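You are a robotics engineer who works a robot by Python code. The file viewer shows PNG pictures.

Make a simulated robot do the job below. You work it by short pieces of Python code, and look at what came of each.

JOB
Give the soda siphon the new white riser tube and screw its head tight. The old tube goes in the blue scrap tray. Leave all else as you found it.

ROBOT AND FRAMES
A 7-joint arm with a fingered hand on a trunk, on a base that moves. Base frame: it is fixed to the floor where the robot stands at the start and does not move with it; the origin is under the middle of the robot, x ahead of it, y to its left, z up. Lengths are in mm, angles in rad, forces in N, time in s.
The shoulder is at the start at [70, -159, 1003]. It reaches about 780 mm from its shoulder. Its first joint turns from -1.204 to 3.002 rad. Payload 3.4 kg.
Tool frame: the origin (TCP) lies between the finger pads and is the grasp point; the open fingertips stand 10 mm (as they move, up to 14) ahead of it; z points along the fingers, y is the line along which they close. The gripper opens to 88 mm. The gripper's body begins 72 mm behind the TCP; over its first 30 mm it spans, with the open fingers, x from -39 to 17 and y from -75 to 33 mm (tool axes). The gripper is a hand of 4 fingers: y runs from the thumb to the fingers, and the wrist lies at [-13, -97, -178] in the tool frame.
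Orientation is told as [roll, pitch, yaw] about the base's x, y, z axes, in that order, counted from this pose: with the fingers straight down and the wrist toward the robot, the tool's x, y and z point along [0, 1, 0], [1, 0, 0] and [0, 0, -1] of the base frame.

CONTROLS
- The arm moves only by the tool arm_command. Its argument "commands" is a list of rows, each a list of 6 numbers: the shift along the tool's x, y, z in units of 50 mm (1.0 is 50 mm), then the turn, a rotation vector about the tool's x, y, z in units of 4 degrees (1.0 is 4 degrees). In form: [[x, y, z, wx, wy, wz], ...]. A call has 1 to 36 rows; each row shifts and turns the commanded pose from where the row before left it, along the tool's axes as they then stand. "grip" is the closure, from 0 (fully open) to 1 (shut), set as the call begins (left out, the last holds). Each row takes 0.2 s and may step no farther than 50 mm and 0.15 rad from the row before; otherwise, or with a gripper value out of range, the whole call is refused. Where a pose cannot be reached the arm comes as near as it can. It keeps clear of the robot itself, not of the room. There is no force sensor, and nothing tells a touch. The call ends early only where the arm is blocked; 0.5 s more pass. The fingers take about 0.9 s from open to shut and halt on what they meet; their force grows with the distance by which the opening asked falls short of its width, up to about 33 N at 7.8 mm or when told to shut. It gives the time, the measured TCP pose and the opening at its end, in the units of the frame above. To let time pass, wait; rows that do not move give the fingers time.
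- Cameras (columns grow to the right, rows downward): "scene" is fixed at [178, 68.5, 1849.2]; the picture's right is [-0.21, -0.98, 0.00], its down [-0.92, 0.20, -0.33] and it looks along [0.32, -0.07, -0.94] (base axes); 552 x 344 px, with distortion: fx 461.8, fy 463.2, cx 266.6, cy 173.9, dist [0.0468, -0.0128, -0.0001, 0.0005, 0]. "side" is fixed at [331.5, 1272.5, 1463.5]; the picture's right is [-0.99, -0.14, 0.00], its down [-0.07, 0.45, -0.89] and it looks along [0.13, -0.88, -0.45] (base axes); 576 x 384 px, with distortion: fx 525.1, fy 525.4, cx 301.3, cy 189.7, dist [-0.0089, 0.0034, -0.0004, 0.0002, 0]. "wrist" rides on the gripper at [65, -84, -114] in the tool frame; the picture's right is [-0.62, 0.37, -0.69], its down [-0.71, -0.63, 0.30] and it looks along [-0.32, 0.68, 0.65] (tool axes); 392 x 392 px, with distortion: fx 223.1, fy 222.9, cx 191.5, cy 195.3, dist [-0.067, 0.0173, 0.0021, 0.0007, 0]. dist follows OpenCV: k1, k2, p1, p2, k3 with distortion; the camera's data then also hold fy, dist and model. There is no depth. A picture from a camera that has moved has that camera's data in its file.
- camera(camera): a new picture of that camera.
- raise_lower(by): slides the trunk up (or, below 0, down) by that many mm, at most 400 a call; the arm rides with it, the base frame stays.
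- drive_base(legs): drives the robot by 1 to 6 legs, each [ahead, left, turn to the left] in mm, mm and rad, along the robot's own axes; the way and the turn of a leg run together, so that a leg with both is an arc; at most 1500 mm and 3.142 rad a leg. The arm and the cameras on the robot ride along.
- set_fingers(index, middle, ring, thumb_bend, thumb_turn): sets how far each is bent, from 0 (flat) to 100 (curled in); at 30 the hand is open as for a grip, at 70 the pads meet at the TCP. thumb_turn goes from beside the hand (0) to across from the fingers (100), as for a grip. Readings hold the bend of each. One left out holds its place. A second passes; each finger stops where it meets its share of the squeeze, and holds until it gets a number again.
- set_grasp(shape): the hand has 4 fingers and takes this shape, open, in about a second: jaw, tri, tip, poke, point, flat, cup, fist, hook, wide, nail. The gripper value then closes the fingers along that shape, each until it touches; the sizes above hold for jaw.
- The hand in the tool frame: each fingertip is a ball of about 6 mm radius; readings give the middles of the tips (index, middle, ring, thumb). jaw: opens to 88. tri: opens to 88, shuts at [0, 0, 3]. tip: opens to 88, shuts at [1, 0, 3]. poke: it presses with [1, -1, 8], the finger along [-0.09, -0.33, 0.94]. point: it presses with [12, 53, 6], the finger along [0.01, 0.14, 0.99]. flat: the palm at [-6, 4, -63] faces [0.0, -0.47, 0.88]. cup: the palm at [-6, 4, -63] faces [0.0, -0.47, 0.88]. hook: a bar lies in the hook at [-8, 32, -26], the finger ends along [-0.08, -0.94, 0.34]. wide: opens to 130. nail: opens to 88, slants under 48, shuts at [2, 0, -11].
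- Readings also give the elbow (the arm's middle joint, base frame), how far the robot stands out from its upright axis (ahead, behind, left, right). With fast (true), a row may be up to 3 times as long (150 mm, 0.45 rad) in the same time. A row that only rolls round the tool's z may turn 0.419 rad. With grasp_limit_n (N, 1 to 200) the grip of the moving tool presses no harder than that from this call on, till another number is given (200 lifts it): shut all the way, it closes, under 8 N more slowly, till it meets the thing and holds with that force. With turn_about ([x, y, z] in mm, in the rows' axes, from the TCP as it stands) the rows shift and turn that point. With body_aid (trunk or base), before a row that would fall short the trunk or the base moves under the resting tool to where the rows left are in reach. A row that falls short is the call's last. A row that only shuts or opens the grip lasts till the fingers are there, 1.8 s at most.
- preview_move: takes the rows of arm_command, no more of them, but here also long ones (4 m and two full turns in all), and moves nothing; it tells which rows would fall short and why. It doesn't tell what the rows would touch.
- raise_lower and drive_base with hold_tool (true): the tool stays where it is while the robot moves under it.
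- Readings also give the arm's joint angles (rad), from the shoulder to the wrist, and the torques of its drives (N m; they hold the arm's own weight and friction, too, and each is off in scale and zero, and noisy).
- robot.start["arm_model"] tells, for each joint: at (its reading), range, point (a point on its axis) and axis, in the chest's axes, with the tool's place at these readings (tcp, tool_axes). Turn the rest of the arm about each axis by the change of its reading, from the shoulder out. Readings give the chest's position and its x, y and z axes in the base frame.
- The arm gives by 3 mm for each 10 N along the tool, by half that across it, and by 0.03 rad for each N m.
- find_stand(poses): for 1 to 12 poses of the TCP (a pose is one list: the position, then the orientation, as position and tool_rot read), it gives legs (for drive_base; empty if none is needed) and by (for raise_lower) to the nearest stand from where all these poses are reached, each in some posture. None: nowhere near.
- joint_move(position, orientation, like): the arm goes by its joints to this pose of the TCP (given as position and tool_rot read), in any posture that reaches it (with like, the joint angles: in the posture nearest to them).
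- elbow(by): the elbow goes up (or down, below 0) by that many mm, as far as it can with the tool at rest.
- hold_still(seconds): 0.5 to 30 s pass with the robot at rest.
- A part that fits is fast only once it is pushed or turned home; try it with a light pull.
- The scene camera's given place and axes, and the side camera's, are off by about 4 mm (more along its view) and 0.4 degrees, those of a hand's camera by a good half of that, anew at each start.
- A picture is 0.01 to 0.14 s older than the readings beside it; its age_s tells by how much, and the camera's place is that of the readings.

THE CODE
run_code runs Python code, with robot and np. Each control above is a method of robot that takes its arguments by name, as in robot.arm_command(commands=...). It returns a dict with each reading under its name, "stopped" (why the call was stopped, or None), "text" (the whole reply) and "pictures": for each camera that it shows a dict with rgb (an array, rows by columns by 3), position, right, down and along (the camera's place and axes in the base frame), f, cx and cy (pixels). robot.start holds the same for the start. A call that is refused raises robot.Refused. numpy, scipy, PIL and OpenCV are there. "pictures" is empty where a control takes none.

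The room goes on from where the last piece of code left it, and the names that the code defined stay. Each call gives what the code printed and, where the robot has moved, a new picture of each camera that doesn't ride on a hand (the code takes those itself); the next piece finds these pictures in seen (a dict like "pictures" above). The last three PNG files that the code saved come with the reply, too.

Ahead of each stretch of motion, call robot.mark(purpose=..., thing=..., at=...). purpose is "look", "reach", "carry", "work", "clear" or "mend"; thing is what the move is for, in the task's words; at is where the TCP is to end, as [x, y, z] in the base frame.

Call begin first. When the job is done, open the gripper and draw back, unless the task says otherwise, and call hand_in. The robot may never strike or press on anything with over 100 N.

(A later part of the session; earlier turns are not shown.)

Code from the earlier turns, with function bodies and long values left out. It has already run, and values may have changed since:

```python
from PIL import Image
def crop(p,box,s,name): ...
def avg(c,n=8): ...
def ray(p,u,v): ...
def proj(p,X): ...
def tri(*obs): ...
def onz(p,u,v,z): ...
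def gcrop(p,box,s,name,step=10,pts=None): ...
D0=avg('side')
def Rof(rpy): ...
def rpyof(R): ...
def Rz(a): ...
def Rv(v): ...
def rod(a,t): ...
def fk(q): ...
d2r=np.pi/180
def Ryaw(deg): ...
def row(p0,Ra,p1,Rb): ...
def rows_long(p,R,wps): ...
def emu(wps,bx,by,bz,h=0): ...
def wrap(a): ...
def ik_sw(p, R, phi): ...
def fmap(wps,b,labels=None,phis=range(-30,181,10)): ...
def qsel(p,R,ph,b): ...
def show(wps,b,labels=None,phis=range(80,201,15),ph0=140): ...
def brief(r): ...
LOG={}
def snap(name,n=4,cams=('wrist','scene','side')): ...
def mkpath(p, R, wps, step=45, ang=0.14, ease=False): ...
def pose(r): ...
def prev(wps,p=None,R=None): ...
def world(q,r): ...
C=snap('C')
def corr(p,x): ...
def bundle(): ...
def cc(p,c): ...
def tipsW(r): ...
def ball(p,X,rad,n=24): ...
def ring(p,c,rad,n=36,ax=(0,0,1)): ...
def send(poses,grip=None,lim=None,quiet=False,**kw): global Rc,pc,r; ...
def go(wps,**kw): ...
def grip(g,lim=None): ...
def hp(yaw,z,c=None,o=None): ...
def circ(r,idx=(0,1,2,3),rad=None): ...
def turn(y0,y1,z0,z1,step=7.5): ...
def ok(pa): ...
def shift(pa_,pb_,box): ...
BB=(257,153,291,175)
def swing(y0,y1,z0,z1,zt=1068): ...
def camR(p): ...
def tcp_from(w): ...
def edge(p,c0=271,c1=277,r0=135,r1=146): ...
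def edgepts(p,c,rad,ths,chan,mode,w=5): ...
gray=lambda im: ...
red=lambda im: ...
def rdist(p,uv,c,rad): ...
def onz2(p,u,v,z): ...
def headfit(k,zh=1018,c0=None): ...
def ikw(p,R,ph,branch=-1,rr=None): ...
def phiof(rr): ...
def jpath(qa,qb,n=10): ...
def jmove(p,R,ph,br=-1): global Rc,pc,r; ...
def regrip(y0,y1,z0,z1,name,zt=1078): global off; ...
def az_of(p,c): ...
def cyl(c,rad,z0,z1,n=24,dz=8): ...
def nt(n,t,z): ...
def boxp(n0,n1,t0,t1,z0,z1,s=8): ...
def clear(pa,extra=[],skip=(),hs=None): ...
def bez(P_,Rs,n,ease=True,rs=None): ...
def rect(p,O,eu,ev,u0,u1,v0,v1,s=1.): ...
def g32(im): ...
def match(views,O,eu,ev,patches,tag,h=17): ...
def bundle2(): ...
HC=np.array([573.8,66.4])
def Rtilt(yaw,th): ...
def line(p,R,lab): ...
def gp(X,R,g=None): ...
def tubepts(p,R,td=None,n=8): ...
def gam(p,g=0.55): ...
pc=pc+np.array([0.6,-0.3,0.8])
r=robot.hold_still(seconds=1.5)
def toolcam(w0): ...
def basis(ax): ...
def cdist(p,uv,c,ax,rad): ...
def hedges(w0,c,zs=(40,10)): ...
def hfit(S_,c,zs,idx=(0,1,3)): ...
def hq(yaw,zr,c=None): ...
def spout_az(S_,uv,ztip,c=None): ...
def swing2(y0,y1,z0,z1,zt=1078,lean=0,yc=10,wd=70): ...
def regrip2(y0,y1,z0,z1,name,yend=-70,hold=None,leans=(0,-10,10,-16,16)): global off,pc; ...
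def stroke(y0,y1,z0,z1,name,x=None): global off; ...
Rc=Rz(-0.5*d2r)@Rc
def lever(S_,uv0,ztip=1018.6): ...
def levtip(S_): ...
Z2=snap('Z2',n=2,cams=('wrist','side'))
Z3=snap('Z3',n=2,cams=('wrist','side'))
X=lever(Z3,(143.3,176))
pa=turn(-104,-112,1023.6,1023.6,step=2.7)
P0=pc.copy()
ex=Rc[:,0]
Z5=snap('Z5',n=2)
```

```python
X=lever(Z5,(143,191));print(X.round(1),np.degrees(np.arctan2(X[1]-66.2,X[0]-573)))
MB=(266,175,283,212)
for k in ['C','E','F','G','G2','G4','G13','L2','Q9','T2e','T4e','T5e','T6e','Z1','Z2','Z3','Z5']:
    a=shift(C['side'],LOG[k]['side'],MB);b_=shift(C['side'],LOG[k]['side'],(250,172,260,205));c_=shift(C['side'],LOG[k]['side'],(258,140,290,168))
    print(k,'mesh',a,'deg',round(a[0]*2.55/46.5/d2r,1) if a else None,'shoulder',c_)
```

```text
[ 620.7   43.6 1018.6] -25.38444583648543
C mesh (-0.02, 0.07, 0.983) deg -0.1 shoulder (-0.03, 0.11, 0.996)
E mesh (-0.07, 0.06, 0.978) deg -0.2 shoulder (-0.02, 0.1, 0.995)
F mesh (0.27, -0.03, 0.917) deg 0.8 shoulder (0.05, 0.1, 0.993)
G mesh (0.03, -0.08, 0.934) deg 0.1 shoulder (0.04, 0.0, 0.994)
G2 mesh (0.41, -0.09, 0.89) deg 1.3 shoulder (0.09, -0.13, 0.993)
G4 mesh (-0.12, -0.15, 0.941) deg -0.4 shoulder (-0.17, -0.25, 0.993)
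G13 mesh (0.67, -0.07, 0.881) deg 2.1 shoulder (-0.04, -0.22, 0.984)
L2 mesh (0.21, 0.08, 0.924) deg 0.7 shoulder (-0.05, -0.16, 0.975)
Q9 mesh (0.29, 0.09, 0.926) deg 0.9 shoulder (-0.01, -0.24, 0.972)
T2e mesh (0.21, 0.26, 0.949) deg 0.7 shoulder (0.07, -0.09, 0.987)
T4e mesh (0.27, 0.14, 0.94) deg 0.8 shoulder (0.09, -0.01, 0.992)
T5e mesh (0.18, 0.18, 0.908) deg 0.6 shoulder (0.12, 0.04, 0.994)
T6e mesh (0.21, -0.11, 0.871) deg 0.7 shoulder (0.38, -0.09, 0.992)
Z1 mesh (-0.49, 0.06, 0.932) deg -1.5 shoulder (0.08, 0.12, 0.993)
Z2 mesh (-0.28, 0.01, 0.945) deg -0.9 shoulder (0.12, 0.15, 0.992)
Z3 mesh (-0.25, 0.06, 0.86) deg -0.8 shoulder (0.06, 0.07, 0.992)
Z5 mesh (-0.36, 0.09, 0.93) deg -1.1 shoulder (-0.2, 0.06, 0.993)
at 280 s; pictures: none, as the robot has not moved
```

```python
p_,R_=tcp_from(Z5['wrist']);print((p_-pc).round(1))
pc=pc+np.array([-0.2,0.2,-2.6])
off=np.array([-2.0,0.2,0])
robot.mark(purpose='reach',thing='siphon head',at=list(hp(-98,1025)[0]))
pa=mkpath(pc,Rc,[hp(-98,1025)+(6,0.09)])
if ok(pa+turn(-98,-120,1025,1025)):
    send(pa,grip=0.22)
    grip(1);x=circ(r,rad=26.8);print(r['bend'])
    Z6=snap('Z6',n=2,cams=('wrist','side'));Z6['r']=r;print(shift(D0,Z6['side'],BB));headfit('Z6',1013)
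    gcrop(Z6['wrist'],(20,140,260,330),4,'a.png')
```

```text
[-0.8  2.  -2.5]
t 281.3 pos [575.3, 66.7, 1025.7] rot [-0.3, -0.2, -98.1] gap 65.7 dev [-0.5  0.4  0.7] [-0.1  0.4 -0.1]
   q [2.41, 0.094, 0.421, 1.813, 2.039, 1.194, -0.658] tq [10.59, 0.88, 2.02, -2.48, -0.3, 0.21, -0.05] chestz 1212.3
t 282.7 pos [575.4, 67.1, 1025.6] rot [-0.5, -0.2, -98.1] gap 41.7 dev [-0.4  0.8  0.6] [-0.1  0.5 -0.1]
   q [2.41, 0.094, 0.422, 1.813, 2.04, 1.194, -0.658] tq [10.24, 0.07, 1.86, -3.01, -0.35, 0.34, 0.05] chestz 1212.3
tips [[4.9, 26.4, 3.0], [-8.4, 26.3, 3.3], [-22.8, 21.8, 0.1], [-0.7, -28.0, 1.9]] 
 circle [-5.   0.2 25. ] res [ 1.3 -0.4  1.2  1.7] world [ 570.4   67.7 1025.6]
[51.0, 52.0, 55.0, 50.0, 100.0]
(0.07, -0.19, 0.949)
Z6 head xy [573.9  65.7] z 1014.1 ring z 923.1 diff 91.07 rms 0.15
at 283 s; pictures: scene, side, a.png
```

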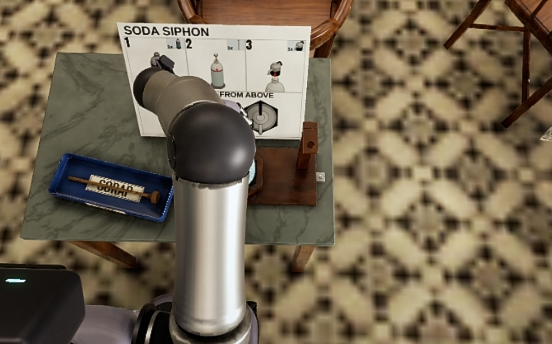

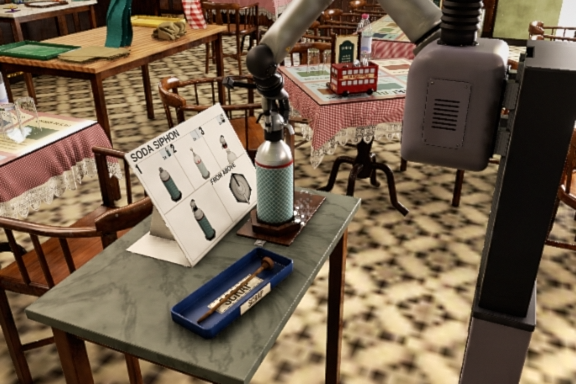

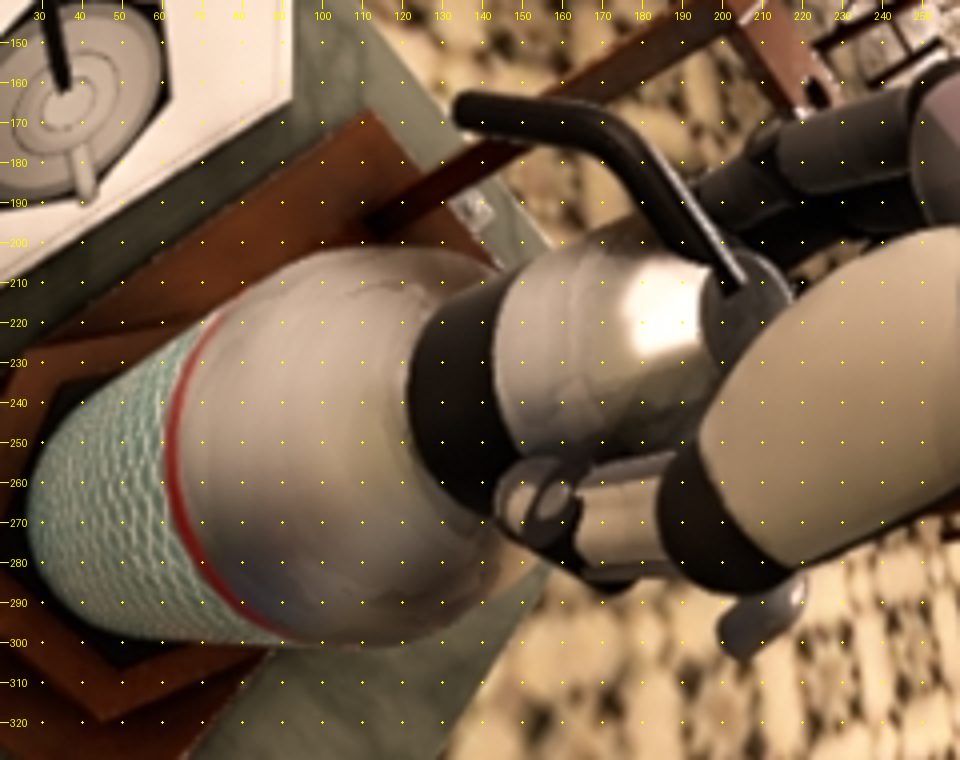

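```python
X=lever(Z6,(135.8,166.8));print(X.round(1),np.degrees(np.arctan2(X[1]-HC[1],X[0]-HC[0])))
robot.mark(purpose='work',thing='siphon head',at=list(hp(-110,1025)[0]))
send([(pc,Rc)]+turn(-98,-107,1025,1025,step=3));circ(r,rad=26.8);print(r['bend'])
Z7=snap('Z7',n=2,cams=('wrist','side'));Z7['r']=r;print(shift(D0,Z7['side'],BB))
gcrop(Z7['wrist'],(20,140,260,330),4,'a.png')
```

```text
[ 621.9   43.6 1018.6] -25.379962981189948
t 284.2 pos [575.8, 67.1, 1026.2] rot [0.0, -0.3, -106.7] gap 30.5 dev [0.  1.1 1.2] [-0.3  0.1  0.3]
   q [2.381, 0.084, 0.422, 1.747, 2.122, 1.262, -0.592] tq [9.98, 0.37, 1.08, -2.39, -0.01, 0.7, 0.06] chestz 1212.3
tips [[7.8, 25.0, 3.1], [-9.3, 26.2, 4.7], [-23.5, 18.6, 0.0], [-4.4, -25.7, 1.8]] 
 circle [-3.4  0.6 25. ] res [-0.  -0.6  0.2 -0.4] world [ 572.4   67.4 1026.2]
[52.0, 52.0, 58.0, 60.0, 100.0]
(0.36, -0.19, 0.935)
at 284 s; pictures: scene, side, a.png
```

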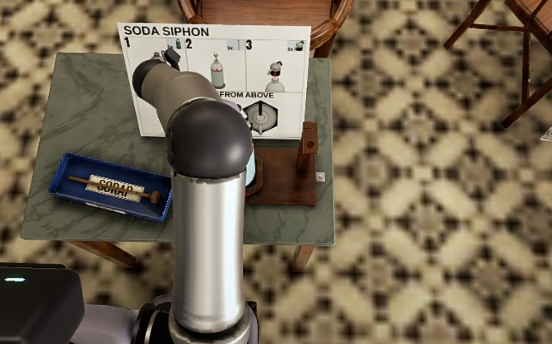

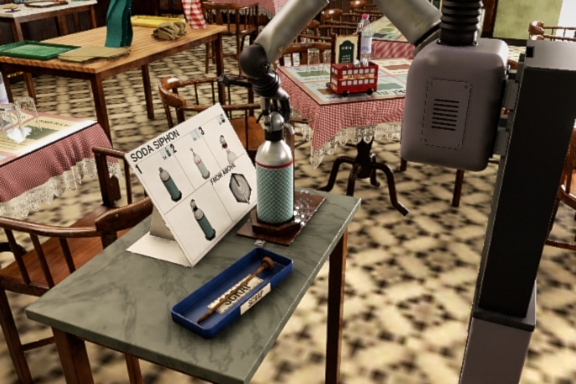

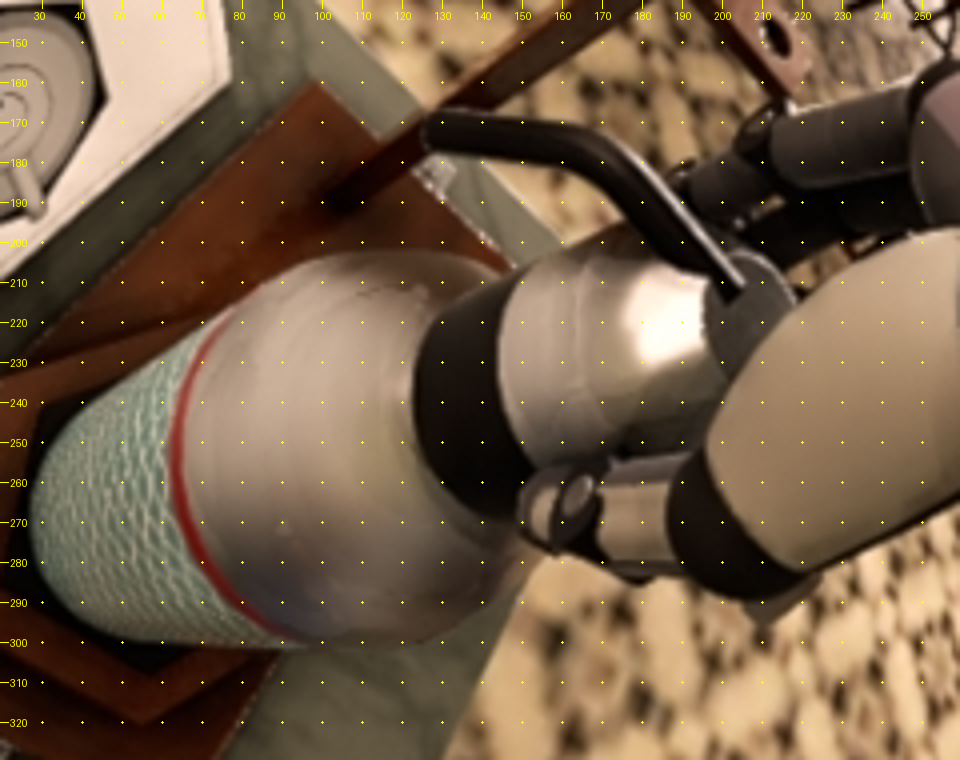

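```python
X=lever(Z7,(128.5,172));print(X.round(1),np.degrees(np.arctan2(X[1]-HC[1],X[0]-HC[0]+0.7)))
off=np.array([-2.8,0.3,0])
send(turn(-107,-116,1025,1025,step=3));circ(r,rad=26.8);print(r['bend'])
Z8=snap('Z8',n=2,cams=('wrist','side'));Z8['r']=r;print(shift(D0,Z8['side'],BB))
gcrop(Z8['wrist'],(20,140,260,330),4,'a.png')
```

```text
[ 621.6   42.9 1018.6] -25.82050232144961
t 285.4 pos [574.6, 65.2, 1025.1] rot [-0.1, -0.4, -114.8] gap 28.5 dev [-1.8 -0.2  0.1] [-0.3  0.2  1.2]
   q [2.344, 0.077, 0.421, 1.672, 2.197, 1.328, -0.536] tq [11.15, 0.9, 1.05, -2.16, 0.46, 0.88, 0.51] chestz 1213.6
tips [[6.5, 24.3, 4.0], [-9.3, 26.2, 4.7], [-23.7, 18.4, 0.9], [-7.5, -26.9, 2.0]] 
 circle [-4.4 -0.2 25. ] res [ 0.   0.1 -0.   0.1] world [ 570.7   67.2 1025.1]
[53.0, 52.0, 59.0, 60.0, 100.0]
(0.35, -0.11, 0.938)
at 285 s; pictures: scene, side, a.png
```

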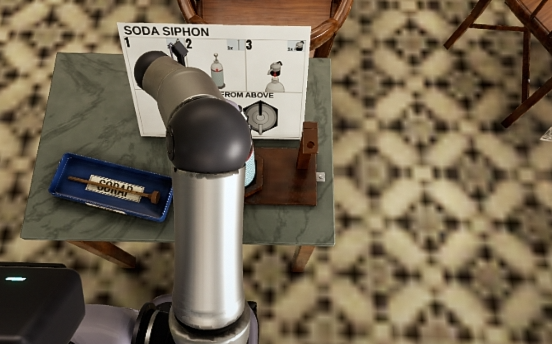

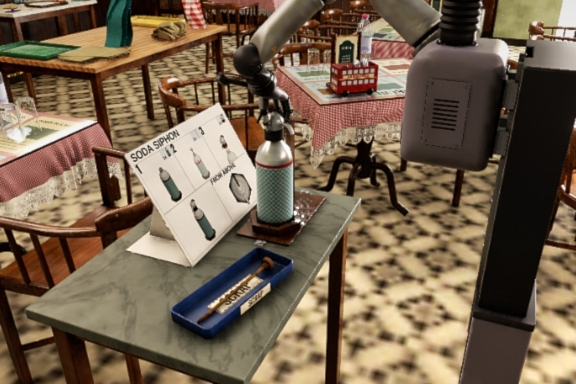

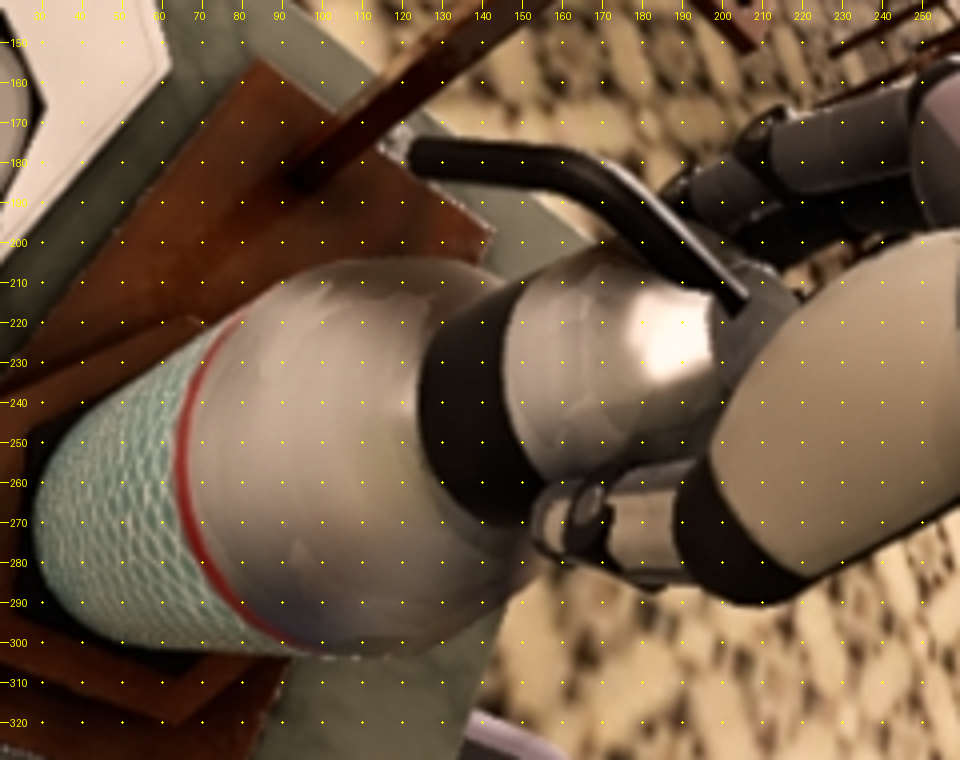

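```python
X=lever(Z8,(124.3,179));print(X.round(1),np.degrees(np.arctan2(X[1]-HC[1],X[0]-HC[0]+0.9)))
off=np.array([-3.5,0.1,0])
pa=turn(-116,-122,1025,1025,step=2)
if ok(pa):
    send(pa);circ(r,rad=26.8);print(r['bend'])
    Z9=snap('Z9',n=2,cams=('wrist','side'));Z9['r']=r;print(shift(D0,Z9['side'],BB))
    gcrop(Z9['wrist'],(20,140,260,330),4,'a.png')
```

```text
[ 620.5   41.5 1018.6] -27.648598923909503
t 286.5 pos [575.0, 64.8, 1025.1] rot [-0.2, -0.4, -120.2] gap 28.5 dev [-1.8  0.2  0.1] [-0.2  0.4  1.8]
   q [2.321, 0.075, 0.417, 1.623, 2.246, 1.37, -0.497] tq [10.63, 1.14, 0.6, -2.99, 0.58, 0.99, 0.78] chestz 1213.7
tips [[7.7, 24.9, 4.6], [-8.2, 26.0, 3.3], [-24.1, 18.6, -0.4], [-6.0, -26.9, 1.7]] 
 circle [-4.1  0.1 25. ] res [ 0.6 -0.6  0.5  0.3] world [ 571.4   66.7 1025.1]
[53.0, 52.0, 59.0, 60.0, 100.0]
(0.33, -0.1, 0.939)
at 287 s; pictures: scene, side, a.png
```

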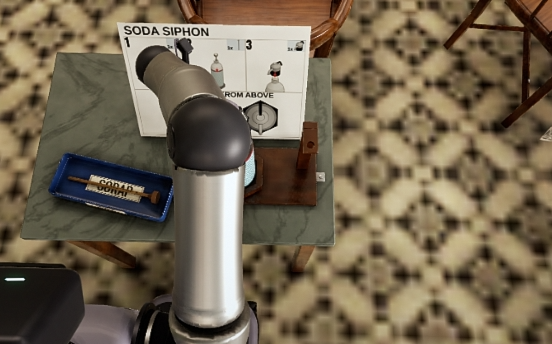

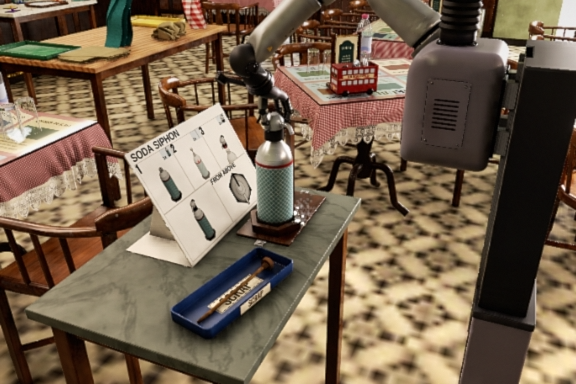

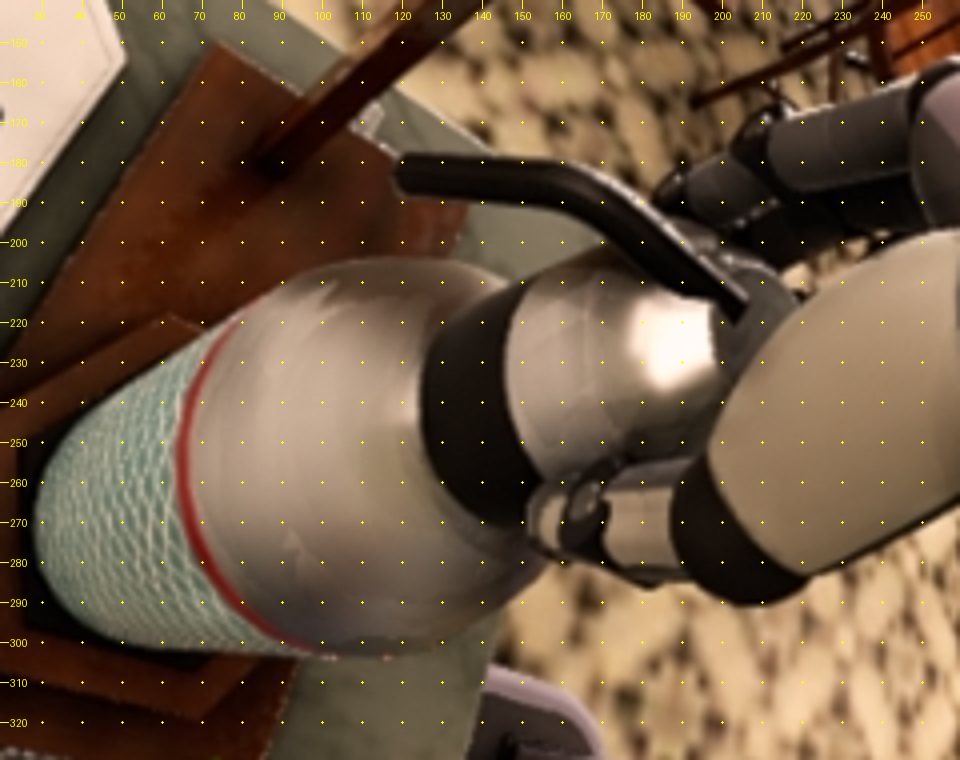

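```python
X=lever(Z9,(121.5,183));print(X.round(1),np.degrees(np.arctan2(X[1]-HC[1],X[0]-HC[0]+0.9)))
pa=[hp(-120,1025)]*4+[hp(-119,1038),hp(-116,1058)]
s0,R_s=hp(-112,1082)
pe=np.array([530,-60,1200.])
pa+=[(s0,R_s)]+bez([s0,s0+[0,0,70],pe],[R_s,Ryaw(-75)],7,ease=False)
clear(pa[5:])
if ok(pa):
    robot.mark(purpose='clear',thing='siphon head',at=list(pe))
    send(pa,grip=0)
    Y=snap('Y',n=3);Y['r']=r
    print(shift(D0,Y['side'],BB),edge(Y['side']),edge(D0))
    M=Image.new('RGB',(1200,1000))
    for i,p in enumerate([D0,Y['side']]): M.paste(Image.fromarray(p['rgb']).crop((235,95,335,260)).resize((600,990),Image.BICUBIC),(600*i,0))
    M.save('a.png');crop(Y['scene'],(20,10,360,260),3,'b.png')
```

```text
[ 618.2   40.  1018.6] -30.21342728653713
max step 27.0 0.092
{'bottle': (55, 0, (0, -50, 0)), 'stand': (116, 0, (5, 50, 0)), 'card': (216, 0, (65, -84, -114)), 'tray': (303, 0, (0, -50, 0)), 'flange': (44, 0, (0, -50, 0)), 'table': (318, 0)}
t 289.9 pos [530.9, -59.4, 1200.6] rot [-0.1, 0.0, -75.1] gap 79.2 dev [0.9 0.6 0.6] [-0.   0.1 -0.1]
   q [2.964, 0.613, 0.307, 1.92, 1.808, 1.328, -1.436] tq [6.67, -4.93, 3.54, -3.35, -0.49, 0.05, 0.02] chestz 1212.0
(0.25, -0.1, 0.942) 141.76 141.71
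at 295 s; pictures: scene, side, a.png, b.png
```

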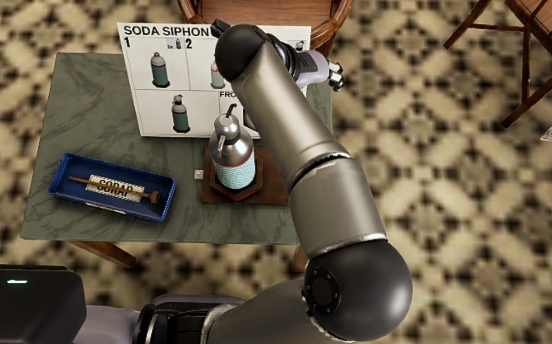

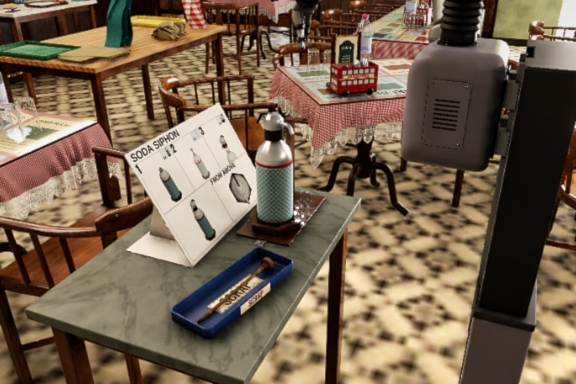

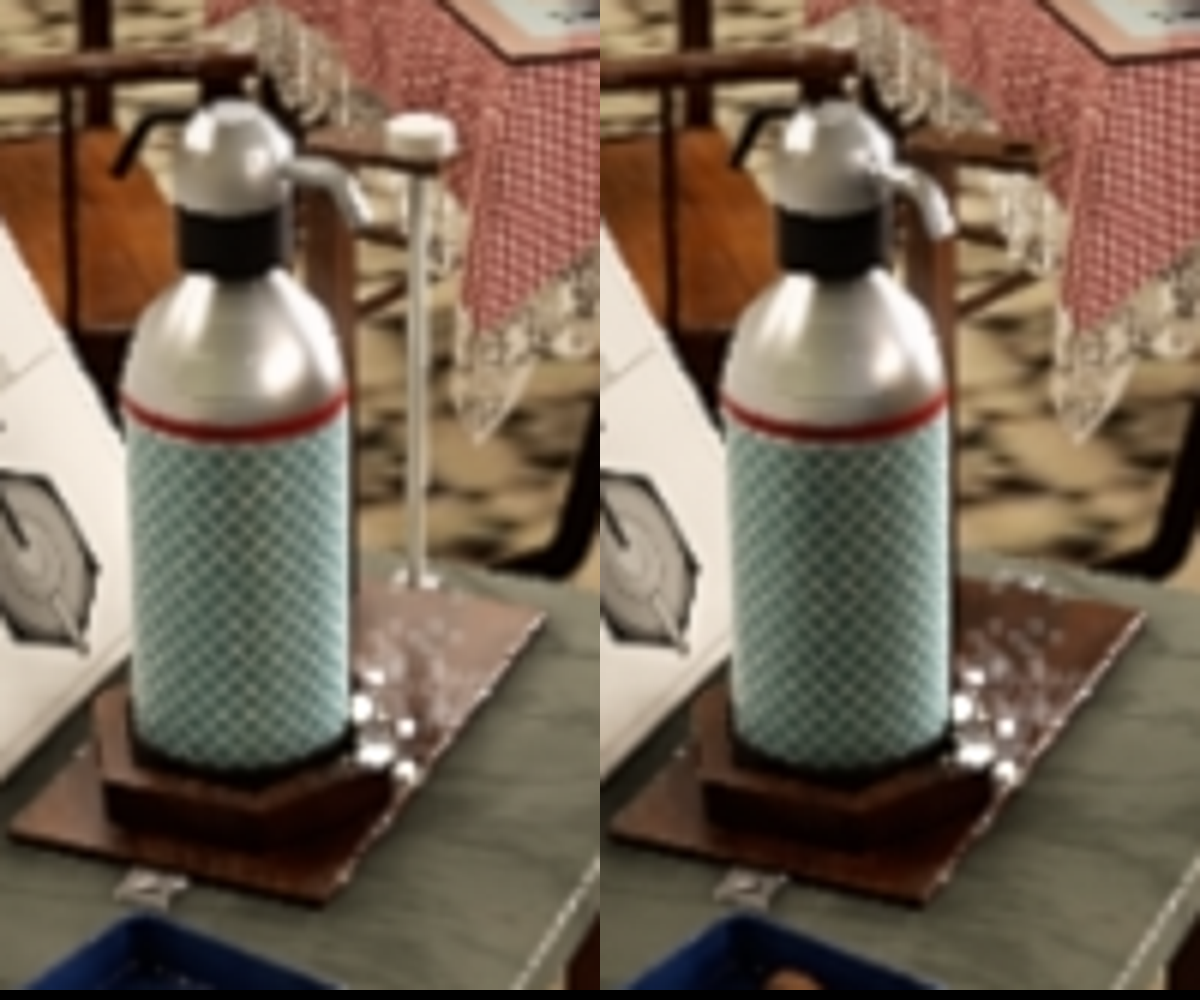

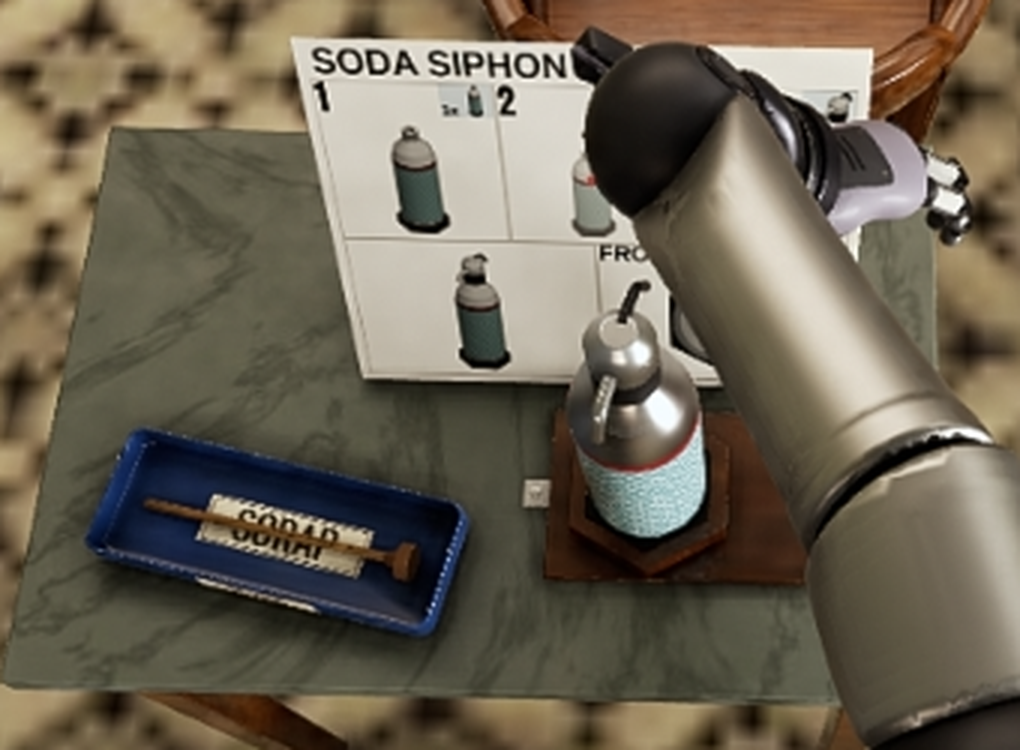

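Request:
hand_in()

```text
Handed in.
```

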